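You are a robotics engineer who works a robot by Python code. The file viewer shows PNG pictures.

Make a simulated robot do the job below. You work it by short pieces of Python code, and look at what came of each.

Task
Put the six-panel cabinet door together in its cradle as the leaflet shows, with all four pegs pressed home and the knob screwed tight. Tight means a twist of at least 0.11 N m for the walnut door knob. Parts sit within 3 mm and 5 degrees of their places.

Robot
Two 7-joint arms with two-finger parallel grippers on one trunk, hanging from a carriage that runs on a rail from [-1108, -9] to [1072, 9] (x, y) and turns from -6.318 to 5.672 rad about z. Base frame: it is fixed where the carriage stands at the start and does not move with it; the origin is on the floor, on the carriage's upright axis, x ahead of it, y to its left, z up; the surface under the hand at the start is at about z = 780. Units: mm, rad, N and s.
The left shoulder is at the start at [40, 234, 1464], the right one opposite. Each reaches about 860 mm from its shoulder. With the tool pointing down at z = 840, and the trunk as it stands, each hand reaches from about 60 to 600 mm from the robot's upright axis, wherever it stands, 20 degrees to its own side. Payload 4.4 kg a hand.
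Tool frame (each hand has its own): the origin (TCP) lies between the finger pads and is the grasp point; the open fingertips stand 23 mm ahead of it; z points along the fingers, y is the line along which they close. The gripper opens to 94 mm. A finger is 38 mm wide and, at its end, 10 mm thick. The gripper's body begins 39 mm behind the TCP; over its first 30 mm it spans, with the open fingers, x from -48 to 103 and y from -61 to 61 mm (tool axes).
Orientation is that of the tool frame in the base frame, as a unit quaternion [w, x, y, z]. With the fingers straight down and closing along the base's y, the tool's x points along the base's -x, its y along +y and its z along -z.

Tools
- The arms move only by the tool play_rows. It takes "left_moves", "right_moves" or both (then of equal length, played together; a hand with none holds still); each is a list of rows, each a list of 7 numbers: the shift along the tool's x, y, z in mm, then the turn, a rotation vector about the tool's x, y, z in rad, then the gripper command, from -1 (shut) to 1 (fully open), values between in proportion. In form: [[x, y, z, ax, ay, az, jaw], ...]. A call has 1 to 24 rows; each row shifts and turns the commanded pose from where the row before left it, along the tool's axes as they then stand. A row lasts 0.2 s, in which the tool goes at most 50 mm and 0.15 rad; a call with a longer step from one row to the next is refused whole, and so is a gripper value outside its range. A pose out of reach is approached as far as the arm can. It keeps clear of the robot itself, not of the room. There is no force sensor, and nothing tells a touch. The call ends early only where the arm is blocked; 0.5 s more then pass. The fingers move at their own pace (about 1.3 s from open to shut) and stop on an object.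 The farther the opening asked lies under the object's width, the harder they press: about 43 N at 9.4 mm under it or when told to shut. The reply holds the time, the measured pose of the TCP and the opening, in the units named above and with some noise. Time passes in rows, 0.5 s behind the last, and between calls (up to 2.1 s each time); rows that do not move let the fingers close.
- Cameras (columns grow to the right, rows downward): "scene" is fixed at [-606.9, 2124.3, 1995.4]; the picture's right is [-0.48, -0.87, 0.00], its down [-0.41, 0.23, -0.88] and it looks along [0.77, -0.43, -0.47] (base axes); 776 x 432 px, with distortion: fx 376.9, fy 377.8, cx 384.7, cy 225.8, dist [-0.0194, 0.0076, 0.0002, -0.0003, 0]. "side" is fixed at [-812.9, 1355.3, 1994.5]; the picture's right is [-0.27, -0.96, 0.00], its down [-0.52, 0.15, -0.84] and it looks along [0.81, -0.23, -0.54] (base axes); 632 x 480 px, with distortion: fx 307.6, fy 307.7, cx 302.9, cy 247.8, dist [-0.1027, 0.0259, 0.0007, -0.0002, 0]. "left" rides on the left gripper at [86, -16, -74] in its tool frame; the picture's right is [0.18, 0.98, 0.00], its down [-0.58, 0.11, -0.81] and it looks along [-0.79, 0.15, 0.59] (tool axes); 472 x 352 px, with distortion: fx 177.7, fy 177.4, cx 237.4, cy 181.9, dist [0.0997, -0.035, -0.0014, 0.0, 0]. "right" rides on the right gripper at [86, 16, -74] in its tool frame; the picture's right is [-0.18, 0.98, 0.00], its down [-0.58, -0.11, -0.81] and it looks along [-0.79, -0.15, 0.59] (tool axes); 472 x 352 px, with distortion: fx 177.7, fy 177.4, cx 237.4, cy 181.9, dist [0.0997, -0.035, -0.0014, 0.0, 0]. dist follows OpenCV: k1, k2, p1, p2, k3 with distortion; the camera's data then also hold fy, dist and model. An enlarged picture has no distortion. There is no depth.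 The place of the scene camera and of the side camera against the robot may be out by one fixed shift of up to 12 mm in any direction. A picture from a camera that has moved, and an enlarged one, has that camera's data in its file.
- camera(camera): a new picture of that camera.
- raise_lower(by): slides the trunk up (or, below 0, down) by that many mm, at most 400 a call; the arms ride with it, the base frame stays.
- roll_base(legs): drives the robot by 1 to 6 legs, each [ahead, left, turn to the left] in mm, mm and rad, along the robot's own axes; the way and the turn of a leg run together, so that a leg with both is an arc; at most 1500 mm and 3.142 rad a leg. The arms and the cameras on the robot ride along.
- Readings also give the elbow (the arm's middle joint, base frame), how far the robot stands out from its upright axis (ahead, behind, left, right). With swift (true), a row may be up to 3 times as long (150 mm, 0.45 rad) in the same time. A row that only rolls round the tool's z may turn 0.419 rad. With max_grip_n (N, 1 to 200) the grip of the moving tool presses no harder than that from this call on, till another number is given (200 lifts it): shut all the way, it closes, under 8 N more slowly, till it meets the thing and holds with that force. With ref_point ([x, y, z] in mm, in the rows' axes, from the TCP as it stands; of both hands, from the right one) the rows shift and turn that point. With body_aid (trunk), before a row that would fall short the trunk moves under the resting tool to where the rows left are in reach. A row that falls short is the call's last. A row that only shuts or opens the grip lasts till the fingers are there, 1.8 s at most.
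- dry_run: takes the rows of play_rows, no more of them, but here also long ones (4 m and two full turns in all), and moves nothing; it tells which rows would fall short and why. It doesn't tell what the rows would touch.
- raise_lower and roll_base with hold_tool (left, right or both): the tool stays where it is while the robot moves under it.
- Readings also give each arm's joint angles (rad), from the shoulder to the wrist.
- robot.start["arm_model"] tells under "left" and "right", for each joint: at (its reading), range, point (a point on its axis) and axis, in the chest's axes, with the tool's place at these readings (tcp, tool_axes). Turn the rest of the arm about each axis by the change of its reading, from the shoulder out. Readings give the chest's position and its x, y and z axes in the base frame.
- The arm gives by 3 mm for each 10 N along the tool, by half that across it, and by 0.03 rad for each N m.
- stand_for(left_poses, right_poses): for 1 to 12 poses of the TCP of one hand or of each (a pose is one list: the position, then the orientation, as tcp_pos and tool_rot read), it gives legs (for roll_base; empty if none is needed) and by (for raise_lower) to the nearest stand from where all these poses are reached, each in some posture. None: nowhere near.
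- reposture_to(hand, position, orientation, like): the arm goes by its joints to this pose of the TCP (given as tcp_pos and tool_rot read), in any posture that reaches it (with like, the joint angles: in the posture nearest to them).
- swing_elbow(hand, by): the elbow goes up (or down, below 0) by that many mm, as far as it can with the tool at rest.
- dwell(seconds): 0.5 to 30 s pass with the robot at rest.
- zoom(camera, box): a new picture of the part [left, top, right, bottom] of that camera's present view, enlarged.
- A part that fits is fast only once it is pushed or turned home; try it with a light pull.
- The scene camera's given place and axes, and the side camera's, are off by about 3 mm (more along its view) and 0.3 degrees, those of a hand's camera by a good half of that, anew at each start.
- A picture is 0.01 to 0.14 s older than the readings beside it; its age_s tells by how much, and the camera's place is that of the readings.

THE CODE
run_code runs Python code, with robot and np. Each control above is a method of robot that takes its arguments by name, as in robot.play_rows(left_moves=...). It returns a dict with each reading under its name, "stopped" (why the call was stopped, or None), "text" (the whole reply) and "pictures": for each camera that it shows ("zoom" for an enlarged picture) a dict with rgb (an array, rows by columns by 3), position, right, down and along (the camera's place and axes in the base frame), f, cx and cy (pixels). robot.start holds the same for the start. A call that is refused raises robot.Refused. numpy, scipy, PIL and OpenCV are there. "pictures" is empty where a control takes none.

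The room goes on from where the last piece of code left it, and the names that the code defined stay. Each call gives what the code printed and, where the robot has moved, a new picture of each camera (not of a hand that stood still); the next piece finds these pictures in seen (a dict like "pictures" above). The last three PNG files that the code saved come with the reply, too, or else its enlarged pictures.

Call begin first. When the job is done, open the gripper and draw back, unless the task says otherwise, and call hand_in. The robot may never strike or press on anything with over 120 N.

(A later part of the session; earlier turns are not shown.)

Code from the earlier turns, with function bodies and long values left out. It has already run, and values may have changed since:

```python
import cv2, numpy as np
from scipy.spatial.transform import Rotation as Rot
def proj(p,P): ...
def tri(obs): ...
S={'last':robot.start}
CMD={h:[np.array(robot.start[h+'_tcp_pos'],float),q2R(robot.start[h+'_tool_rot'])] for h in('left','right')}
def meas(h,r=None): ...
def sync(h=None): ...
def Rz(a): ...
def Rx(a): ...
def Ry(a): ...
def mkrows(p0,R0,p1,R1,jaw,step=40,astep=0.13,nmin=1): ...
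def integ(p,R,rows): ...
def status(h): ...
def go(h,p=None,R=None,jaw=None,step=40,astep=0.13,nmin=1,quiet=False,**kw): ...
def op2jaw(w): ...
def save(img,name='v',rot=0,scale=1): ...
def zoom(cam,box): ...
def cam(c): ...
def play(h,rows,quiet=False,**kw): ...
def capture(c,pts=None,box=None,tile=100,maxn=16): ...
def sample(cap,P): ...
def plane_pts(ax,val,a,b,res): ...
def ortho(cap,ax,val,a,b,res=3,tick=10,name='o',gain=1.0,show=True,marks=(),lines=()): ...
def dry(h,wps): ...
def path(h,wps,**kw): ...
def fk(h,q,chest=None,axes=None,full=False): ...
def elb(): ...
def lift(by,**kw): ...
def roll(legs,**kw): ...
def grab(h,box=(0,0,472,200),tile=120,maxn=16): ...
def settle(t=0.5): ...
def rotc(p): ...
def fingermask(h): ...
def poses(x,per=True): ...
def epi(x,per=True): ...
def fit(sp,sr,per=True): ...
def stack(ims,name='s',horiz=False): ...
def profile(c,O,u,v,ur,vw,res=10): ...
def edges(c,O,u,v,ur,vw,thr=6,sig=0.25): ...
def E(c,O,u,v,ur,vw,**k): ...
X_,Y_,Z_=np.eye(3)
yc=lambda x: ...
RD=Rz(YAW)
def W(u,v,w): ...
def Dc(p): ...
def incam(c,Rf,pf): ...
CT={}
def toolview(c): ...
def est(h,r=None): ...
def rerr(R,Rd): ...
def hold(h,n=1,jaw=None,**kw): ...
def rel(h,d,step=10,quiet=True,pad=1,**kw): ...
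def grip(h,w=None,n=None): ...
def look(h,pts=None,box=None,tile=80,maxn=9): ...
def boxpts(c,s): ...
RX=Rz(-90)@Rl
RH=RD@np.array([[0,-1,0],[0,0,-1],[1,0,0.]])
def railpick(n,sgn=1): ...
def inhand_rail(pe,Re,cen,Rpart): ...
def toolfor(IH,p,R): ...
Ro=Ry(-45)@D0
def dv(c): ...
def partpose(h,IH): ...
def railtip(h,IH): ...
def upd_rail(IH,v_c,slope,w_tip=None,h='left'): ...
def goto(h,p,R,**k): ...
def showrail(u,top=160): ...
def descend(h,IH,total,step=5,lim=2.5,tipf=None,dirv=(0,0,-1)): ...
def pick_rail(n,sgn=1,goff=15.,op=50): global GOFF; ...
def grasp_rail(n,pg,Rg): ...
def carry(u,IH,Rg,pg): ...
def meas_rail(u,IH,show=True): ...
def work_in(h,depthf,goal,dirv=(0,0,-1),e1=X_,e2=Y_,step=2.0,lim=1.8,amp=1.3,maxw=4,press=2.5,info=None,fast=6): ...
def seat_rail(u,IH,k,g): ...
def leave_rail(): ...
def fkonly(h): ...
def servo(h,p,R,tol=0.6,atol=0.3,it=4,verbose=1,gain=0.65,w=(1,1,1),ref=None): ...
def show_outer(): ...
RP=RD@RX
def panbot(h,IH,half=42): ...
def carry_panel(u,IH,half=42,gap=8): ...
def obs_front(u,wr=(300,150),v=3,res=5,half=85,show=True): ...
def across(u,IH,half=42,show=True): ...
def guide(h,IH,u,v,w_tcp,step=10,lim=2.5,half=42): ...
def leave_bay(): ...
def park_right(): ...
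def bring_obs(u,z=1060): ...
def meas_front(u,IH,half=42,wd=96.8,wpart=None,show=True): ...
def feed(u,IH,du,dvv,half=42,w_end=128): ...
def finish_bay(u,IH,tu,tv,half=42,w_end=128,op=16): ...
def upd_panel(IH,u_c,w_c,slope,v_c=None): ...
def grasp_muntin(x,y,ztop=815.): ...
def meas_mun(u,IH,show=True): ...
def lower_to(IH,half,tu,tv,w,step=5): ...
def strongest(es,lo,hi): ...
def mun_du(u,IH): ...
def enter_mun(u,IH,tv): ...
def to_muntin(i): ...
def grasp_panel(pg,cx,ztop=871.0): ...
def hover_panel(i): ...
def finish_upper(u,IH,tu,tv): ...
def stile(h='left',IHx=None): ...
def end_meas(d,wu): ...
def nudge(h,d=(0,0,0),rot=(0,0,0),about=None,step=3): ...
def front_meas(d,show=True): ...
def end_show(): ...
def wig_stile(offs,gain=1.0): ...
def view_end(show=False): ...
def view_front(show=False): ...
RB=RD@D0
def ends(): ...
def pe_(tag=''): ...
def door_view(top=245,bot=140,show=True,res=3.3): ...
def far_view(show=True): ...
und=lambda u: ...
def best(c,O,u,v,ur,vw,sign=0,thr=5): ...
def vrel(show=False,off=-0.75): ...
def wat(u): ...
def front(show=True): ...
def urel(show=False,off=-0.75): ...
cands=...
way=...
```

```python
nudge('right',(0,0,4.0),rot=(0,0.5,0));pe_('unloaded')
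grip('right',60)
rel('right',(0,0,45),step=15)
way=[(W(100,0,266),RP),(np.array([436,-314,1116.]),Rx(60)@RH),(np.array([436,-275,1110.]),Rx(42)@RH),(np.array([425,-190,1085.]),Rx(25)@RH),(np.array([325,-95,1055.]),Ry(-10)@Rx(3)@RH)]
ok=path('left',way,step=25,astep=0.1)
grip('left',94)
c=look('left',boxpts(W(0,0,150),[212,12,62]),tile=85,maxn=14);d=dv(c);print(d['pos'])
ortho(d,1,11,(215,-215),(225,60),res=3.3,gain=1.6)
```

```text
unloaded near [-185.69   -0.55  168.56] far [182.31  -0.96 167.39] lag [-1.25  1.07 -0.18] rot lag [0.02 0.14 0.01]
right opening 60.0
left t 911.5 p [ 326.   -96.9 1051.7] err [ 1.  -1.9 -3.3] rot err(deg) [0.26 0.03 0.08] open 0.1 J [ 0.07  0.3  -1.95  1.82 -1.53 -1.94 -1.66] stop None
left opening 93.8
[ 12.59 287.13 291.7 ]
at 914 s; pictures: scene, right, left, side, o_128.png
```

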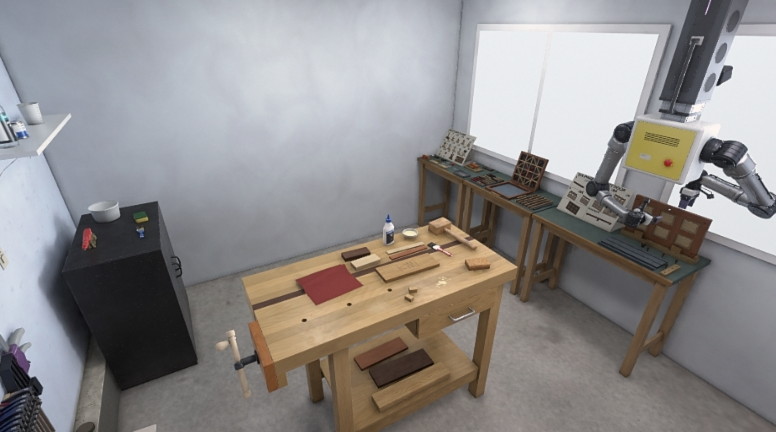

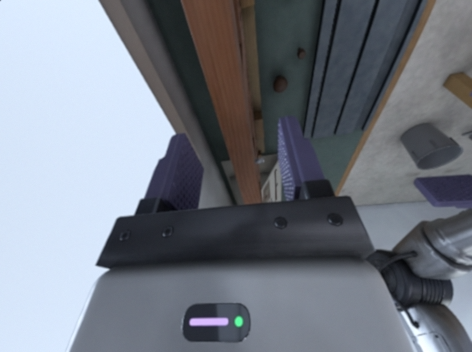

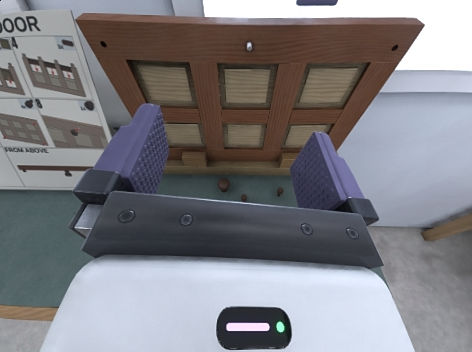

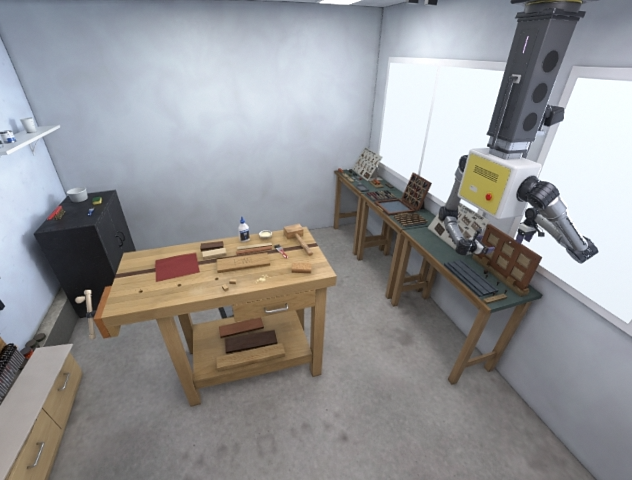

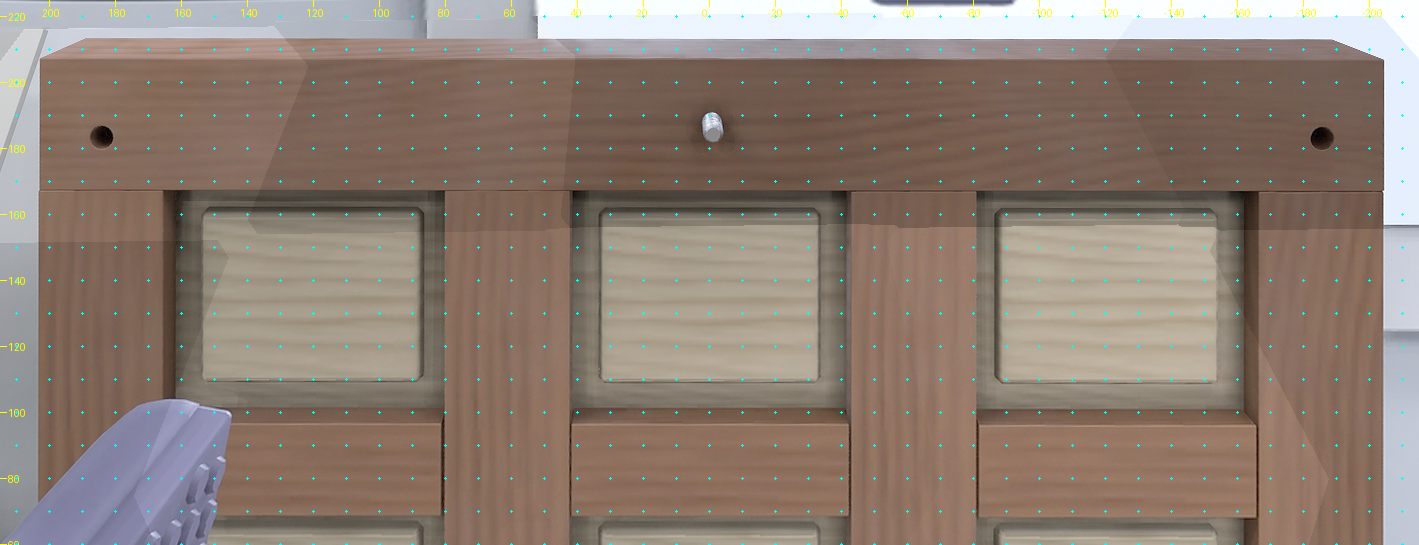

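```python
c=look('left',boxpts(np.array([700,-330,900.]),[130,60,120]),tile=120,maxn=4)
zoom('left',[0,10,130,190])
ok=path('left',[(np.array([440,-130,1000.]),Rx(15)@RH),(np.array([496,-215,880.]),Rx(20)@RH)],step=30)
elb()
c=look('left',boxpts(W(184,11,-16),[45,15,35]),tile=70,maxn=6);d=dv(c);print(d['pos'])
ortho(d,1,11,(235,125),(25,-60),res=8,gain=1.6)
```

```text
left t 916.3 p [ 497.  -214.5  879.9] err [ 1.   0.5 -0.1] rot err(deg) [-0.01  0.02  0.04] open 93.8 J [ 0.05  0.62 -1.57  1.55 -1.25 -1.33 -0.97] stop None
elbows [736.2, -46.2, 1156.8] [-70.6, -282.3, 1230.7] out [375.0, 94.0, 498.0, 448.0] chest [307.3, 3.4, 1476.8] trunk [-695.0, 75.0]
[197.39 139.42 134.09]
at 916 s; pictures: scene, left, side, o_129.png
```

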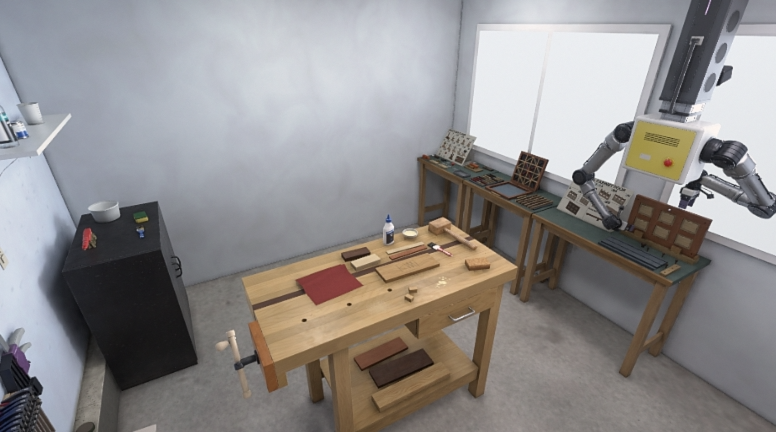

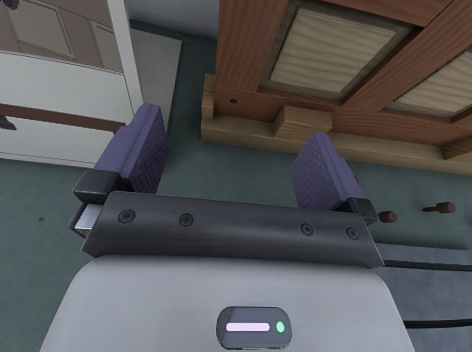

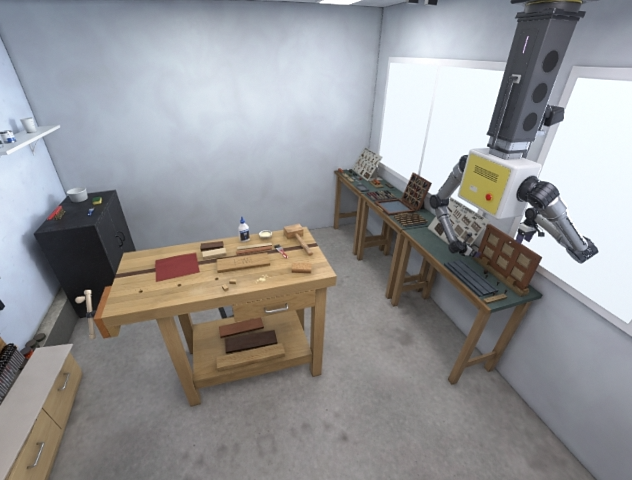

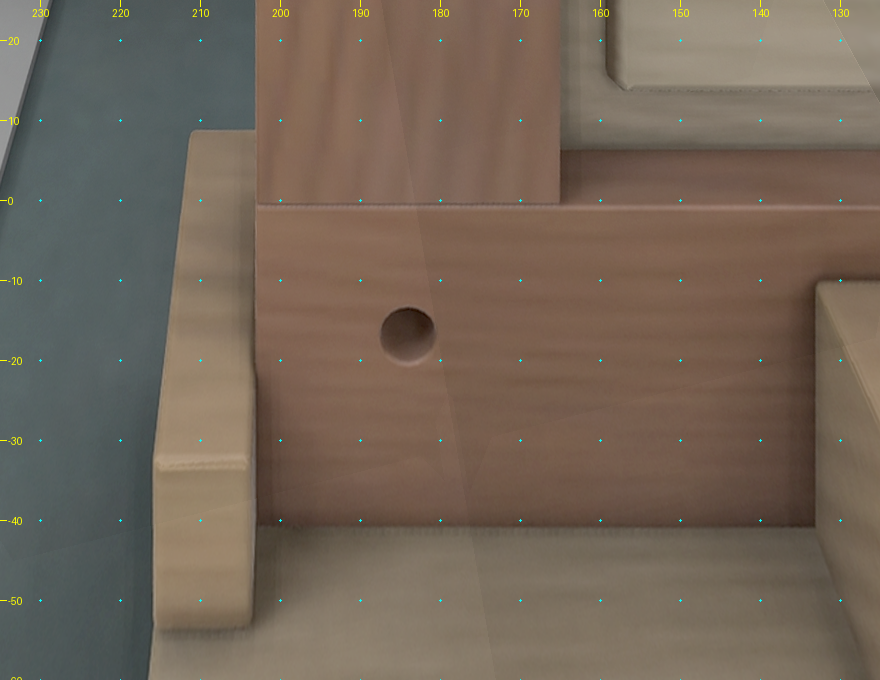

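```python
cA=look('left',boxpts(np.array([311,-208,795.]),[12,12,18]),tile=40,maxn=1)
AL=20
RPK=Ry(AL)@RX
RIN=RD@Rx(AL)@RH
ok=path('left',[(np.array([480,-150,940.]),Rx(25)@RH),(np.array([420,-160,940.]),RPK),(np.array([335,-208,875.]),RPK)],step=30)
cB=look('left',boxpts(np.array([311,-208,795.]),[14,14,18]),tile=60,maxn=1)
ortho(cB,2,809.5,(270,330),(-190,-226),res=14,tick=5,gain=1.6)
ortho(cB,0,311,(-226,-190),(820,775),res=14,tick=5,gain=1.6)
print(cB['pos'])
```

```text
left t 921.3 p [ 336.2 -208.9  873.6] err [ 1.2 -0.9 -1.4] rot err(deg) [ 0.27 -0.3   0.19] open 93.8 J [-0.01  0.38 -1.04  1.71  0.38 -1.08 -0.6 ] stop None
[ 439.14 -193.82  916.25]
at 921 s; pictures: scene, left, side, o_130.png, o_131.png
```

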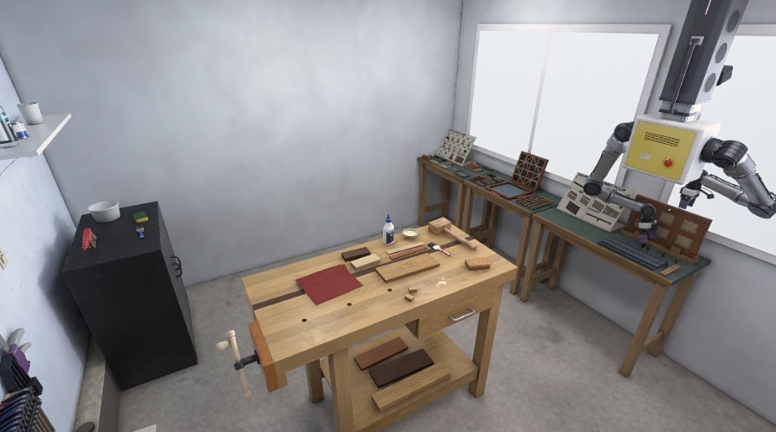

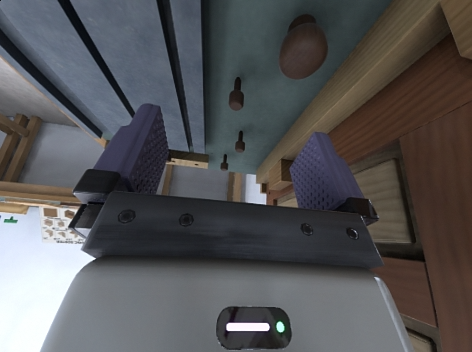

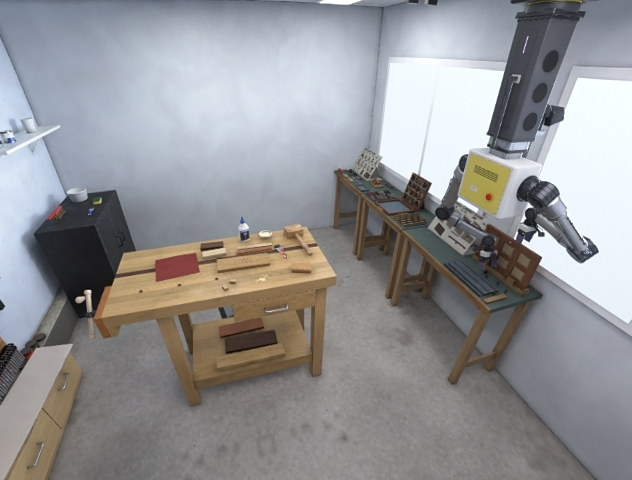

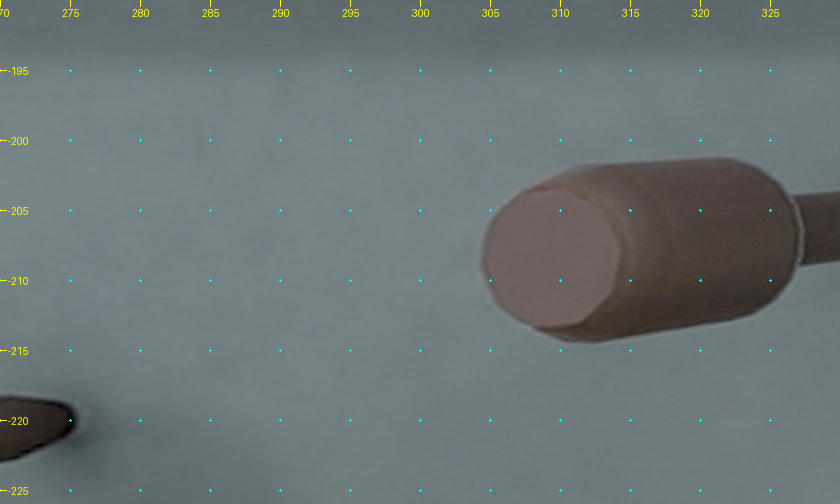

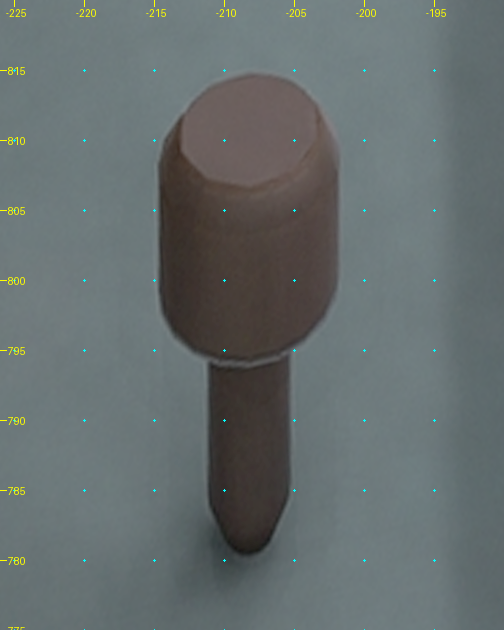

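```python
from scipy.optimize import least_squares
from scipy.ndimage import map_coordinates, gaussian_filter
PEG=[(0,1.6),(4.5,3.0),(18,3.0),(18,6.4),(26.6,6.4),(29,4.8)]
def vcam(c,P,half=22,res=14):
    """virtual camera centred on P; res px per mm at P"""
    P=np.array(P,float);z=P-c['pos'];D=np.linalg.norm(z);z/=D
    x=c['R'][:,0]-z*(c['R'][:,0]@z);x/=np.linalg.norm(x);y=np.cross(z,x);n=int(2*half*res)
    g=(np.arange(n)-n/2)/res;G=P+g[None,:,None]*x+g[:,None,None]*y
    return dict(img=sample(c,G),pos=c['pos'],R=np.c_[x,y,z],f=D*res,c0=n/2,res=res)
def vproj(v,P):
    q=(np.atleast_2d(P)-v['pos'])@v['R'];return q[:,:2]/q[:,2:]*v['f']+v['c0']
def ring(p,a,r,n=72):
    a=a/np.linalg.norm(a);e=np.cross(a,[0.3,0.5,0.81]);e/=np.linalg.norm(e);f=np.cross(a,e);t=np.linspace(0,2*np.pi,n,endpoint=False)
    return p+r*(np.cos(t)[:,None]*e+np.sin(t)[:,None]*f)
def pegmask(v,tip,ax,prof=None,ss=4):
    prof=prof or PEG;n=v['img'].shape[0];m=np.zeros((n,n),np.uint8)
    for (s0,r0),(s1,r1) in zip(prof[:-1],prof[1:]):
        q=np.r_[vproj(v,ring(tip+ax*s0,ax,r0)),vproj(v,ring(tip+ax*s1,ax,r1))]
        cv2.fillConvexPoly(m,(cv2.convexHull(q.astype(np.float32))*16).astype(np.int32),255,shift=4)
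    return m
def vshow(v,pegs=(),rings=(),pts=(),gain=1.7,prof=None):
    im=(255*(v['img']/255.)**(1/gain)).astype(np.uint8).copy()
    for tip,ax in pegs:
        cs,_=cv2.findContours(pegmask(v,tip,ax,prof),cv2.RETR_EXTERNAL,cv2.CHAIN_APPROX_NONE)
        for cc in cs:
            for q in cc[::5,0]: cv2.circle(im,(int(q[0]),int(q[1])),0,(0,255,0),2)
    for p,a,r in rings:
        for q in vproj(v,ring(p,a,r,40)): cv2.circle(im,(int(round(q[0])),int(round(q[1]))),0,(255,255,0),2)
    for p in pts:
        q=vproj(v,p)[0];cv2.drawMarker(im,(int(round(q[0])),int(round(q[1]))),(255,0,0),cv2.MARKER_CROSS,9,1)
    return im
tip=np.array([309.5,-208.4,780.5])
vA=vcam(cA,tip+14*Z_,20);vB=vcam(cB,tip+14*Z_,20)
save(np.hstack([vshow(v,[(tip,Z_)],[(tip+29*Z_,Z_,4.8)]) for v in (vA,vB)]),'peg')
print(cA['pos'])
```

```text
[ 510.54 -173.01  984.59]
at 921 s; pictures: peg_132.png
```

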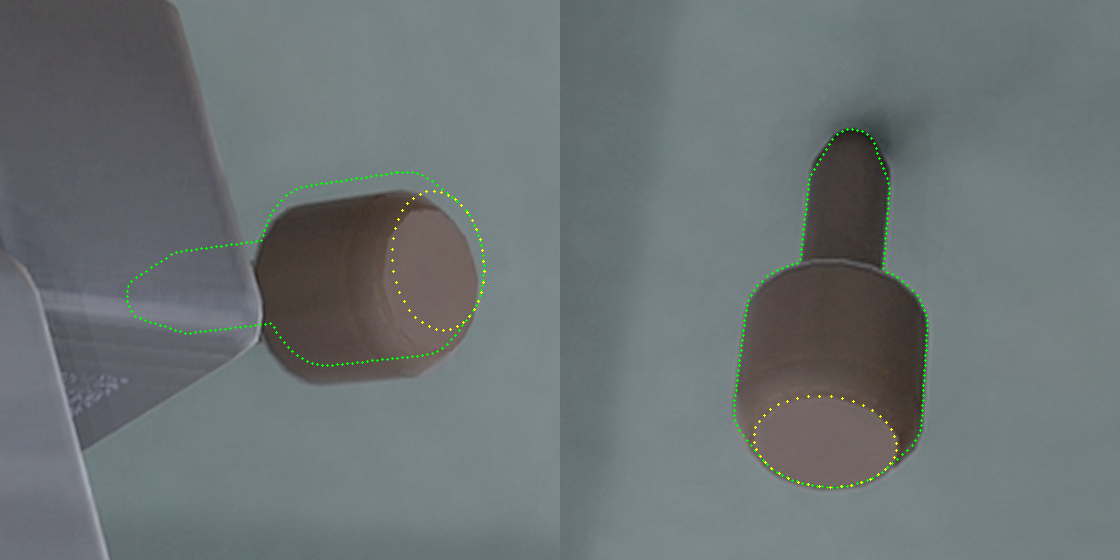

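```python
def silpts(v,tip,ax,smax=99,prof=None):
    """silhouette samples as (s,r,phi) on the model + image normals"""
    prof=prof or PEG;m=pegmask(v,tip,ax,prof);mb=gaussian_filter(m.astype(float),2.0)
    cand=[]
    for (s0,r0),(s1,r1) in zip(prof[:-1],prof[1:]):
        for t in np.linspace(0,1,max(2,int(abs(s1-s0)*1.5)+1)):
            s=s0+(s1-s0)*t;r=r0+(r1-r0)*t
            if s>smax: continue
            P=ring(tip+ax*s,ax,r,90);q=vproj(v,P);val=map_coordinates(mb,[q[:,1],q[:,0]],order=1)
            for i in np.where((val<160)&(val>60))[0]: cand.append((s,*(P[i]-tip-ax*s),*q[i]))
    cand=np.array(cand);keep=[]
    for i,cd in enumerate(cand):
        if all(np.hypot(*(cd[4:]-cand[j,4:]))>7 for j in keep): keep.append(i)
    cand=cand[keep];gy,gx=np.gradient(mb);q=cand[:,4:]
    n=-np.c_[map_coordinates(gx,[q[:,1],q[:,0]],order=1),map_coordinates(gy,[q[:,1],q[:,0]],order=1)];n/=np.linalg.norm(n,axis=1)[:,None]
    return cand[:,0],cand[:,1:4],q,n
def findedge(v,q,n,rng):
    if 'sm' not in v: v['sm']=[gaussian_filter(255*(v['img'][...,k]/255.)**0.6,1.8) for k in range(3)]
    t=np.arange(-rng,rng+0.01,0.5);Q=q[:,None,:]+t[None,:,None]*n[:,None,:]
    pr=np.stack([map_coordinates(s,[Q[...,1],Q[...,0]],order=1,mode='nearest') for s in v['sm']],-1)
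    g=np.linalg.norm(np.gradient(pr,axis=1),axis=2);k=(g*(1-0.3*(t/rng)**2)).argmax(1)
    return q+t[k][:,None]*n,g[np.arange(len(k)),k]*((k>0)&(k<len(t)-1))
def pegfit(views,posef,x0,smax=99,rngs=(2.2,1.2,0.6,0.4),prior=None,prof=None):
    x=np.array(x0,float)
    for rg in rngs:
        tip,ax=posef(x);D=[]
        for v in views:
            s,off,q,n=silpts(v,tip,ax,smax,prof);e,g=findedge(v,q,n,rg*v['res']);D.append((v,s,off,n,e,np.minimum(g/1.5,1)))
        def res(y):
            t,a=posef(y);o=[w*((vproj(v,t+s[:,None]*a+off)-e)*n).sum(1)/v['res'] for v,s,off,n,e,w in D]
            if prior is not None: o.append((y-np.array(x0))*np.array(prior))
            return np.concatenate(o)
        r=least_squares(res,x,loss='cauchy',f_scale=rg/4);x=r.x
    return x,float(np.median(np.abs(r.fun)))
def seepeg(h,xy,show=True,smax=99):
    tip=np.array([xy[0],xy[1],780.5]);c=look(h,boxpts(tip+14*Z_,[10,10,16]),tile=80,maxn=1);v=vcam(c,tip+14*Z_,20)
    x,r=pegfit([v],lambda x:(np.array([x[0],x[1],780.5]),Z_),xy,smax=smax);print('  peg at',x,'res %.2f'%r)
    if show: save(vshow(v,[(np.r_[x,780.5],Z_)]),'peg')
    return x,c,v
def pickpose(xy,R,up=0): return np.array([xy[0],xy[1],798.5+up])-R@np.array([3,0,23.])
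xy,c,v=seepeg('left',(309.5,-208.4),False)
grip('left',23)
path('left',[(pickpose(xy,RPK,24),RPK)],quiet=True);servo('left',pickpose(xy,RPK,20),RPK)
xy,c,v=seepeg('left',xy)
```

```text
peg at [ 309.2  -208.47] res 0.06
left opening 23.0
left servo it 4 at [ 314.4  -209.21  841.35] err [ 0.15 -0.74  0.21] ref err [ 0.15 -0.74  0.21] rot [-0.16  0.03 -0.2 ] open 23.0
  peg at [ 309.4  -207.88] res 0.08
at 926 s; pictures: scene, left, side, peg_133.png
```

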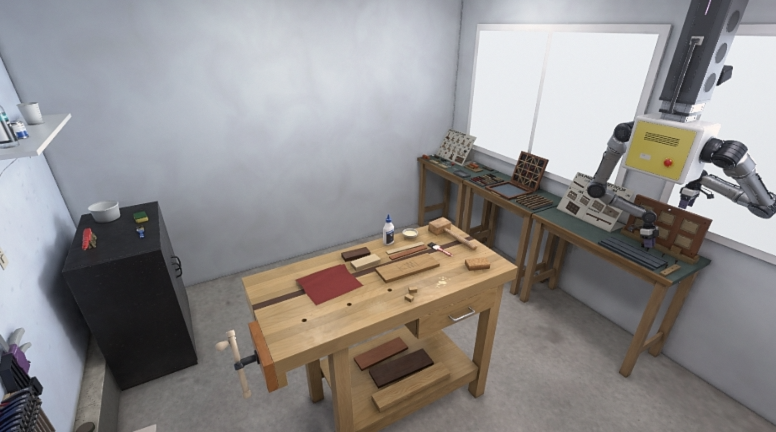

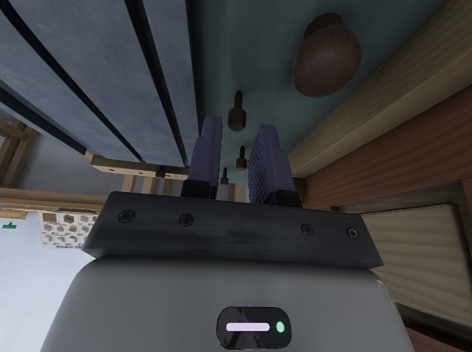

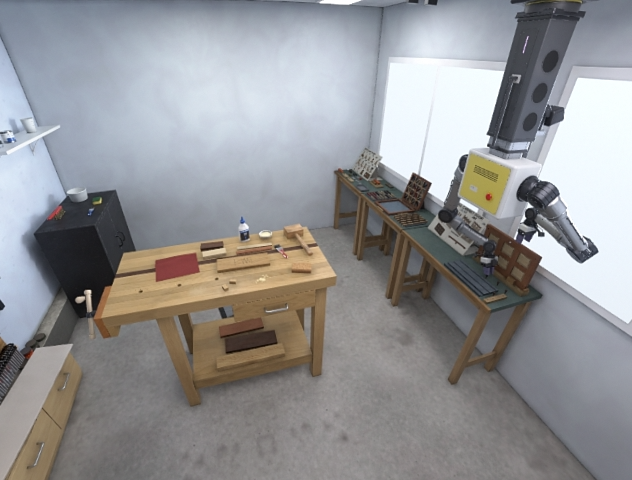

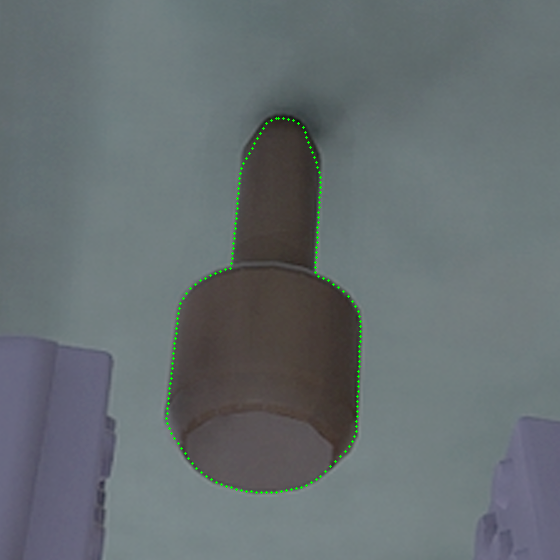

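```python
PEG=[(0,1.7),(3.2,3.0),(18,3.0),(18,6.4),(26.6,6.4),(29,4.8)]
def peg_in_tool(h,xy,show=False):
    """standing peg seen by hand camera; returns tip and axis in tool frame"""
    tip=np.array([xy[0],xy[1],780.5]);c=look(h,boxpts(tip+14*Z_,[10,10,16]),tile=80,maxn=1);pe,Re=c['tcp']
    c['pos']=pe+Re@CT[h][0];c['R']=Re@CT[h][1];v=vcam(c,tip+14*Z_,20)
    x,r=pegfit([v],lambda x:(np.array([x[0],x[1],780.5]),Z_),xy,smax=19)
    t=Re.T@(np.r_[x,780.5]-pe);a=Re.T@Z_;print('  peg',x,'res %.2f'%r,'head base in tool',t+18*a)
    if show: save(vshow(v,[(np.r_[x,780.5],Z_)]),'peg')
    return x,t,a
def centre_on(h,xy,R):
    path(h,[(pickpose(xy,R,0)+CMD[h][0]-est(h)[0],CMD[h][1])],step=7,quiet=True)
    for i in range(5):
        xy,t,a=peg_in_tool(h,xy);e=t+18*a-[3,0,23]
        if abs(e[1])<0.45 and abs(e[0])<1.5 and abs(e[2])<1.0: break
        nudge(h,CMD[h][1]@(0.8*e))
    return xy,t,a
xy,t0,a0=centre_on('left',xy,RPK)
xy,t0,a0=peg_in_tool('left',xy,True)
```

```text
peg [ 308.46 -207.61] res 0.04 head base in tool [ 2.39 -0.93 23.15]
  peg [ 309.39 -207.99] res 0.04 head base in tool [ 3.    0.55 22.5 ]
  peg [ 308.15 -208.1 ] res 0.04 head base in tool [ 2.78  0.47 22.97]
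  peg [ 307.51 -208.38] res 0.05 head base in tool [ 2.99 -0.4  23.34]
  peg [ 307.49 -208.38] res 0.05 head base in tool [ 2.98 -0.4  23.35]
at 928 s; pictures: scene, left, side, peg_134.png
```

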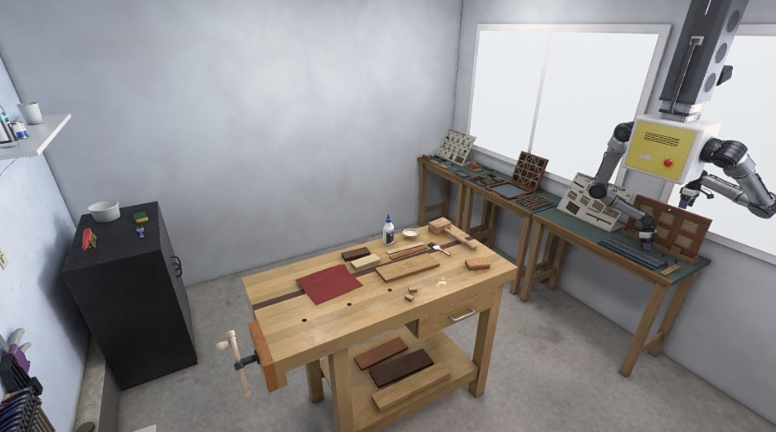

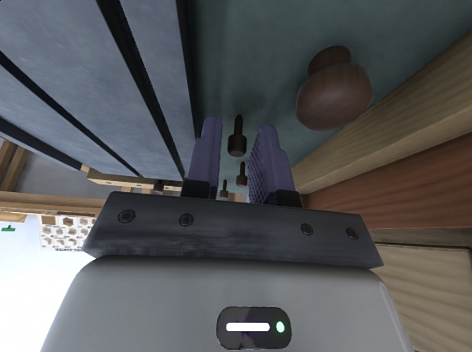

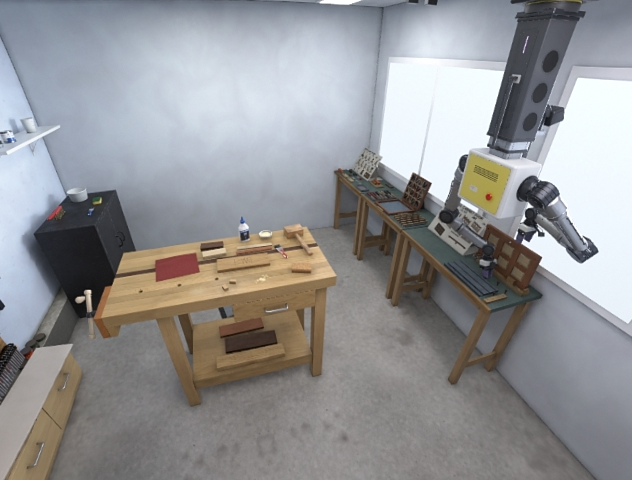

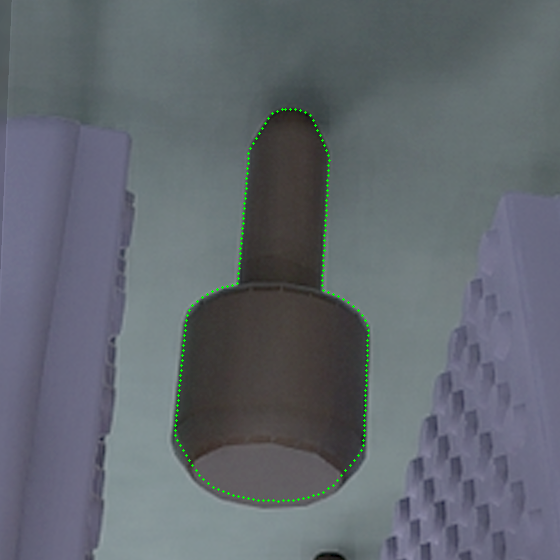

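```python
PEG=[(0,1.7),(3.2,3.03),(18,3.03),(18,6.5),(26.8,6.5),(29.3,4.9)]
def held(h,t0,a0,show=True):
    pe,Re=est(h);c=look(h,boxpts(pe+Re@(t0+12*a0),[12,12,12]),tile=80,maxn=1);tv=toolview(c);v=vcam(tv,t0+14*a0,20)
    b0=t0+18*a0;los=b0-CT[h][0];los/=np.linalg.norm(los);e1=np.cross(los,[0,1,0]);e1/=np.linalg.norm(e1);e2=np.cross(e1,los)
    def posef(x):
        a=Rot.from_rotvec(np.radians([0,x[2],0])).apply(a0);a=a+np.array([0,np.radians(x[3]),0]);a/=np.linalg.norm(a)
        return b0+x[0]*e1+x[1]*e2-18*a,a
    x,r=pegfit([v],posef,[0,0,0,0],smax=19,prior=[0,0,0.02,0.02]);t,a=posef(x)
    print('  held: shift',x,'res %.2f'%r,'tip',t,'base',t+18*a,'angle %.1f side %.1f'%(np.degrees(np.arctan2(-a[0],-a[2])),np.degrees(a[1])))
    if show: save(vshow(v,[(t,a)]),'held')
    return t,a
held('left',t0,a0,False)
grip('left')
t1,a1=held('left',t0,a0)
rel('left',(0,0,50),step=15)
t1,a1=held('left',t1,a1)
```

```text
held: shift [0.15 0.01 1.43 0.14] res 0.04 tip [ 9.46 -0.5  40.  ] base [ 2.86 -0.4  23.25] angle 21.5 side 0.3
left opening 11.4
  held: shift [0.19 0.14 1.28 0.83] res 0.04 tip [ 9.39 -0.58 39.98] base [ 2.84 -0.26 23.21] angle 21.4 side 1.0
  held: shift [ 0.03 -0.1   0.25 -0.48] res 0.05 tip [ 9.44 -0.53 39.94] base [ 2.81 -0.36 23.21] angle 21.6 side 0.6
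at 931 s; pictures: scene, left, side, held_135.png, held_136.png
```

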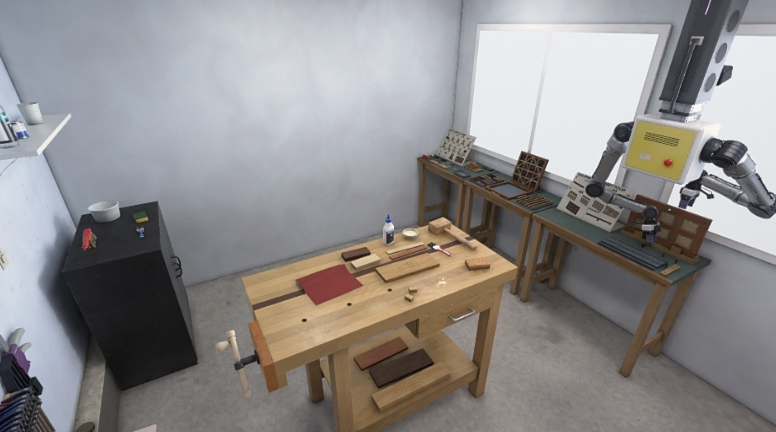

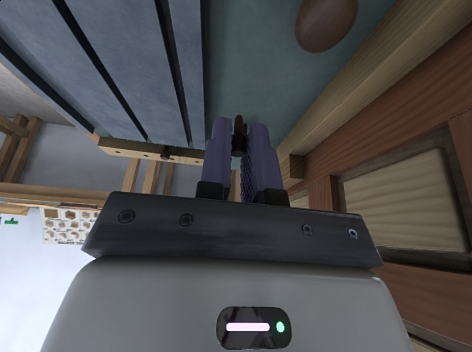

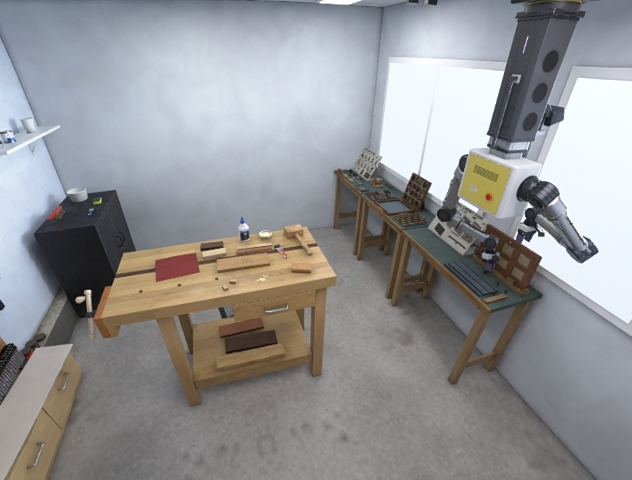

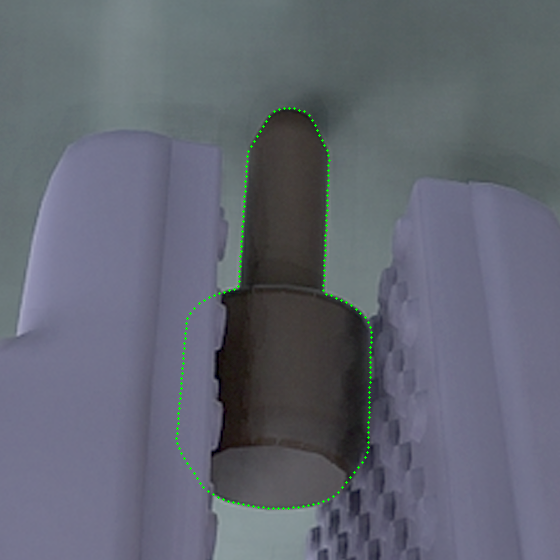

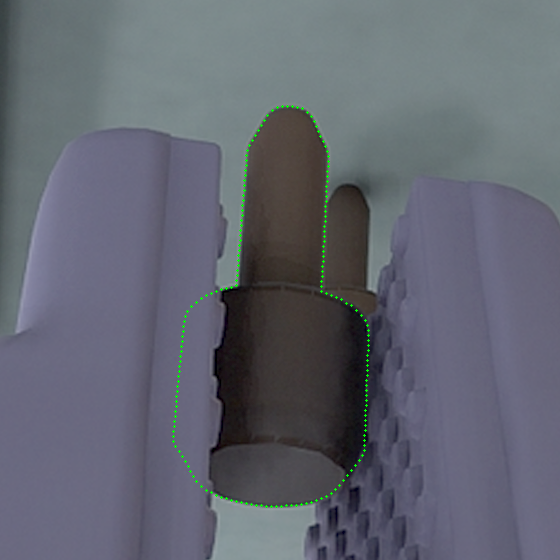

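```python
TIP=t1.copy();AXT=np.array([-np.sin(np.radians(20.3)),0.005,-np.cos(np.radians(20.3))])
def tooltip(P,R): return np.array(P)-R@TIP
HF=(184,-16)
way=[(np.array([400,-170,930.]),RPK),(np.array([480,-150,930.]),Rx(25)@RH),(tooltip(W(HF[0],55,HF[1]+25),RIN),RIN),(tooltip(W(HF[0],26,HF[1]),RIN),RIN)]
ok=path('left',way,step=25)
if ok:
    okr=path('right',[(np.array([240,-240,1105.]),RB),(np.array([270,-225,1000.]),Ro),(np.array([380,-228,900.]),Ro)],step=30)
elb()
```

```text
left t 936.9 p [ 499.2 -247.5  835.9] err [ 2.3  -1.71 -3.39] rot err(deg) [ 0.4  -0.24  0.03] open 11.4 J [ 0.12  0.54 -1.6   1.33 -1.21 -1.28 -0.85] stop None
right t 940.3 p [ 379.8 -226.4  901.4] err [-0.2  1.6  1.4] rot err(deg) [-0.11 -0.03 -0.04] open 60.0 J [ 0.35  0.37 -1.51  1.6   0.63 -0.51 -0.33] stop None
elbows [705.6, -71.9, 1142.2] [-30.7, -166.1, 1140.0] out [280.0, 94.0, 470.0, 408.0] chest [306.5, 2.9, 1479.8] trunk [-695.0, 75.0]
at 940 s; pictures: scene, right, left, side
```

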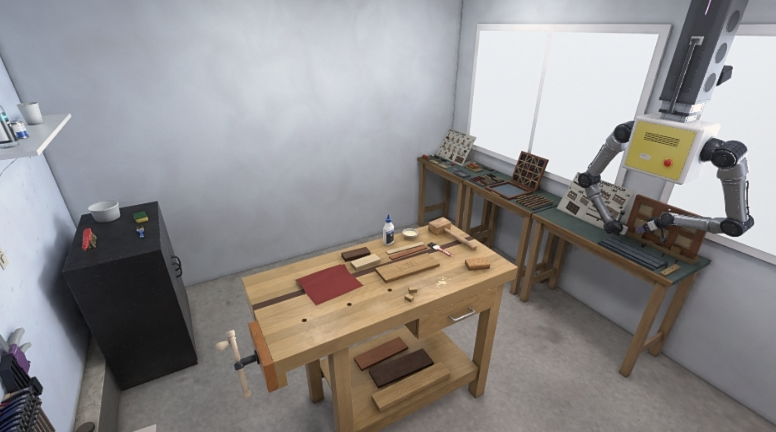

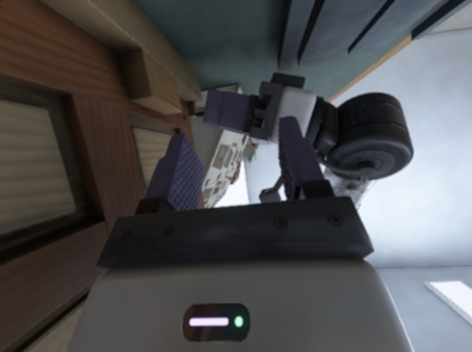

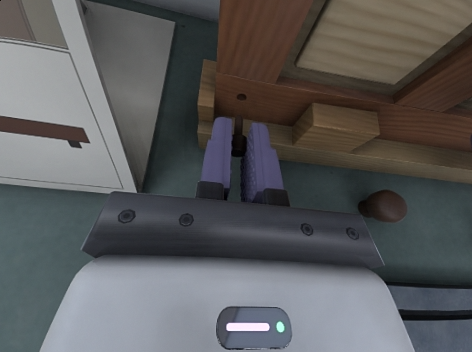

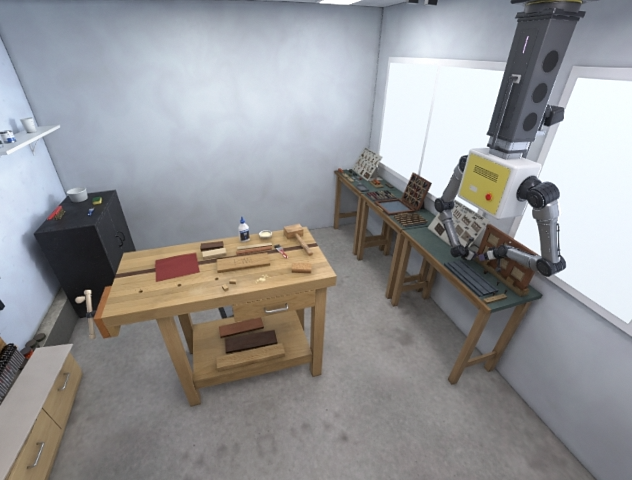

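```python
servo('left',tooltip(W(HF[0],21,HF[1]+0.5),RIN),RIN,ref=TIP)
VD=RD@Y_
def pegnow(h='left'):
    pe,Re=est(h);return pe+Re@TIP,Re@AXT
def views2(H,half=16,res=16,hs=('left','right'),h='left'):
    P=W(H[0],11,H[1]);vs=[]
    for g in hs:
        c=look(g,boxpts(P+8*VD,[8,14,8]),tile=80,maxn=1)
        if g==h: pe,Re=c['tcp'];c['pos']=pe+Re@CT[g][0];c['R']=Re@CT[g][1];t,a=pe+Re@TIP,Re@AXT
        vs.append(vcam(c,P+6*VD,half,res))
    return vs,P,t,a
vs,P,t,a=views2(HF,half=20)
save(np.hstack([vshow(v,[(t,a)],[(P,VD,3.4)],gain=2) for v in vs]),'two');print(Dc(t),RD.T@a)
```

```text
left servo it 4 at [ 496.12 -251.44  839.9 ] err [-0.82 -0.65  0.11] ref err [-0.85 -0.65  0.15] rot [-0.07  0.12 -0.02] open 11.4
[183.14  20.36 -15.35] [-0.01  1.   -0.01]
at 943 s; pictures: scene, left, side, two_137.png
```

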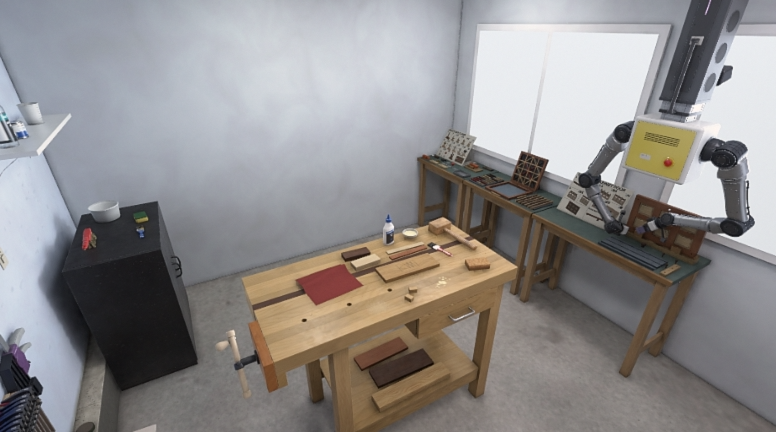

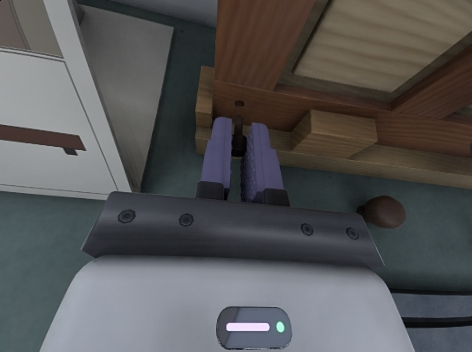

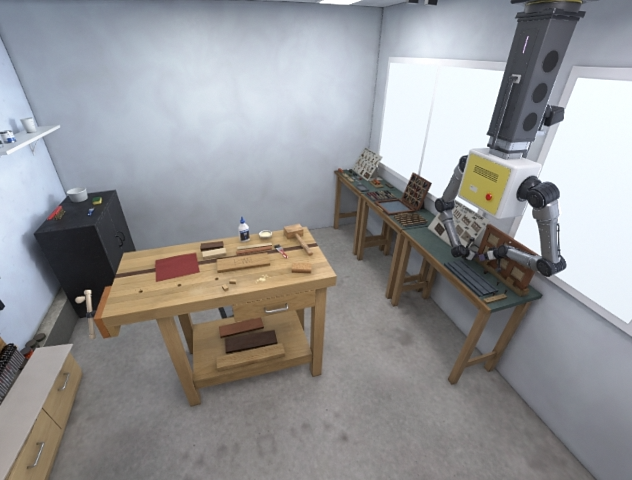

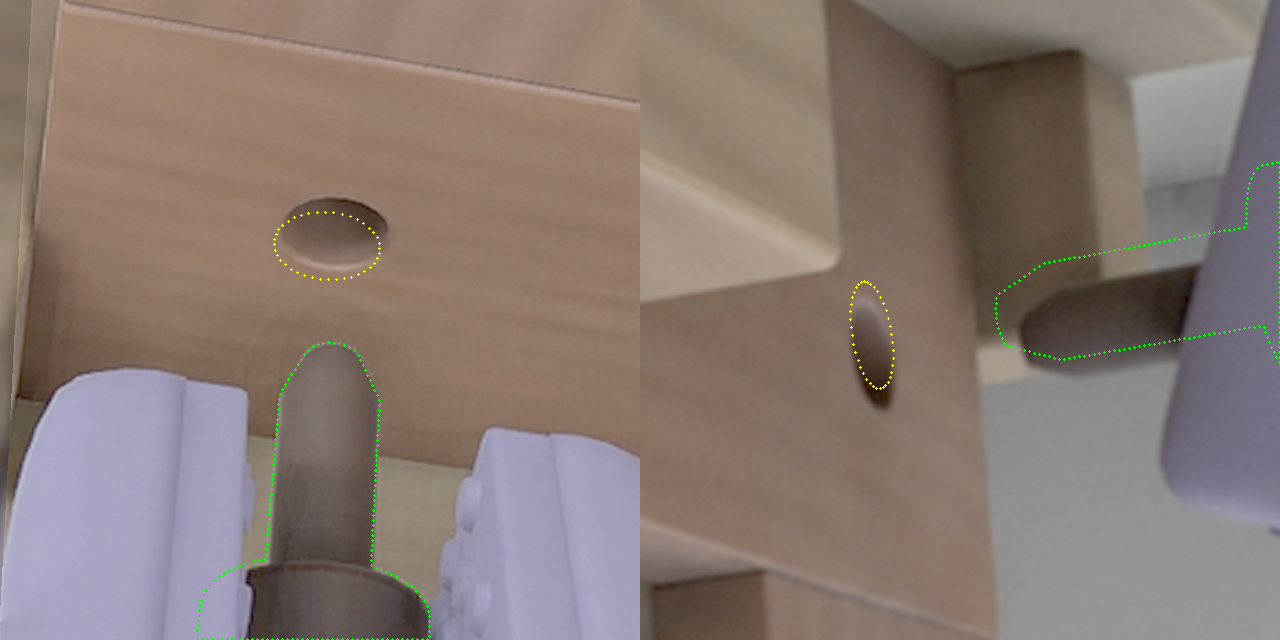

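```python
def ringfit(v,P,a,r,rngs=(2.0,1.2,0.6,0.4),sel=None,grid=2.5):
    Q=ring(P,a,r,48)
    if sel is not None: Q=Q[sel(Q-P)]
    q0=vproj(v,Q);T=np.cross(a,Q-P);n=vproj(v,Q+0.01*T)-q0;n=np.c_[n[:,1],-n[:,0]];n/=np.linalg.norm(n,axis=1)[:,None]
    findedge(v,q0,n,3)
    if 'G' not in v: v['G']=[np.gradient(s) for s in v['sm']]
    bestv=-1
    for dx in np.arange(-grid,grid+.01,0.125)*v['res']:
        for dy in np.arange(-grid,grid+.01,0.125)*v['res']:
            ii=np.clip((q0+[dx,dy]).round().astype(int),0,v['img'].shape[0]-1)
            g=np.sqrt(sum((G[1][ii[:,1],ii[:,0]]*n[:,0]+G[0][ii[:,1],ii[:,0]]*n[:,1])**2 for G in v['G']))
            sc=np.sqrt(g).mean()
            if sc>bestv: bestv=sc;sh=np.array([dx,dy])
    for rg in (0.4,0.3):
        e,g=findedge(v,q0+sh,n,rg*v['res']);w=np.minimum(g/1.5,1)
        sh=least_squares(lambda s:w*((q0+s-e)*n).sum(1)/v['res'],sh,loss='cauchy',f_scale=0.1).x
    D=(P-v['pos'])@v['R'][:,2]
    return P+v['R'][:,:2]@sh*D/v['f']
def pegshift(v,t,a,smax,smin=0,grid=2.5):
    s,off,q0,n=silpts(v,t,a,smax);k=s>=smin;s,off,q0,n=s[k],off[k],q0[k],n[k];findedge(v,q0,n,3)
    if 'G' not in v: v['G']=[np.gradient(s_) for s_ in v['sm']]
    bestv=-1
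    for dx in np.arange(-grid,grid+.01,0.125)*v['res']:
        for dy in np.arange(-grid,grid+.01,0.125)*v['res']:
            ii=np.clip((q0+[dx,dy]).round().astype(int),0,v['img'].shape[0]-1)
            g=np.sqrt(sum((G[1][ii[:,1],ii[:,0]]*n[:,0]+G[0][ii[:,1],ii[:,0]]*n[:,1])**2 for G in v['G']))
            sc=np.sqrt(g).mean()
            if sc>bestv: bestv=sc;sh=np.array([dx,dy])
    for rg in (0.4,0.3):
        e,g=findedge(v,q0+sh,n,rg*v['res']);w=np.minimum(g/1.5,1)
        sh=least_squares(lambda s_:w*((q0+s_-e)*n).sum(1)/v['res'],sh,loss='cauchy',f_scale=0.1).x
    D=(t-v['pos'])@v['R'][:,2]
    return t+v['R'][:,:2]@sh*D/v['f']
def offset(H,show=True,h='left',hs=('left','right'),sel=None):
    vs,P,t,a=views2(H,half=16,hs=hs,h=h);A=[];b=[];ims=[]
    for v,g in zip(vs,hs):
        Ph=ringfit(v,P,VD,3.4,sel=sel);tt=pegshift(v,t,a,14 if g==h else 9,grid=0.75 if g==h else 3)
        los=(Ph+tt)/2-v['pos'];los/=np.linalg.norm(los);M=np.eye(3)-np.outer(los,los);A.append(M);b.append(M@(tt-Ph))
        ims.append(vshow(v,[(tt,a)],[(Ph,VD,3.4)],gain=2))
    o,res,_,_=np.linalg.lstsq(np.vstack(A),np.concatenate(b),rcond=None);o=RD.T@o
    print('  tip-hole (u,v,w)',o,'resid %.2f'%np.sqrt(res.sum()),' est tip',Dc(t),'axis',RD.T@a)
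    if show: save(np.hstack(ims),'two')
    return o
o=offset(HF)
nudge('left',RD@np.array([-o[0],-(o[1]-4.5),-o[2]]))
o=offset(HF)
```

```text
tip-hole (u,v,w) [-0.43 10.79  0.66] resid 0.03  est tip [183.14  20.36 -15.35] axis [-0.01  1.   -0.01]
  tip-hole (u,v,w) [-0.62  4.75  0.69] resid 0.12  est tip [183.78  15.07 -15.27] axis [-0.01  1.   -0.01]
at 944 s; pictures: scene, left, side, two_138.png, two_139.png
```

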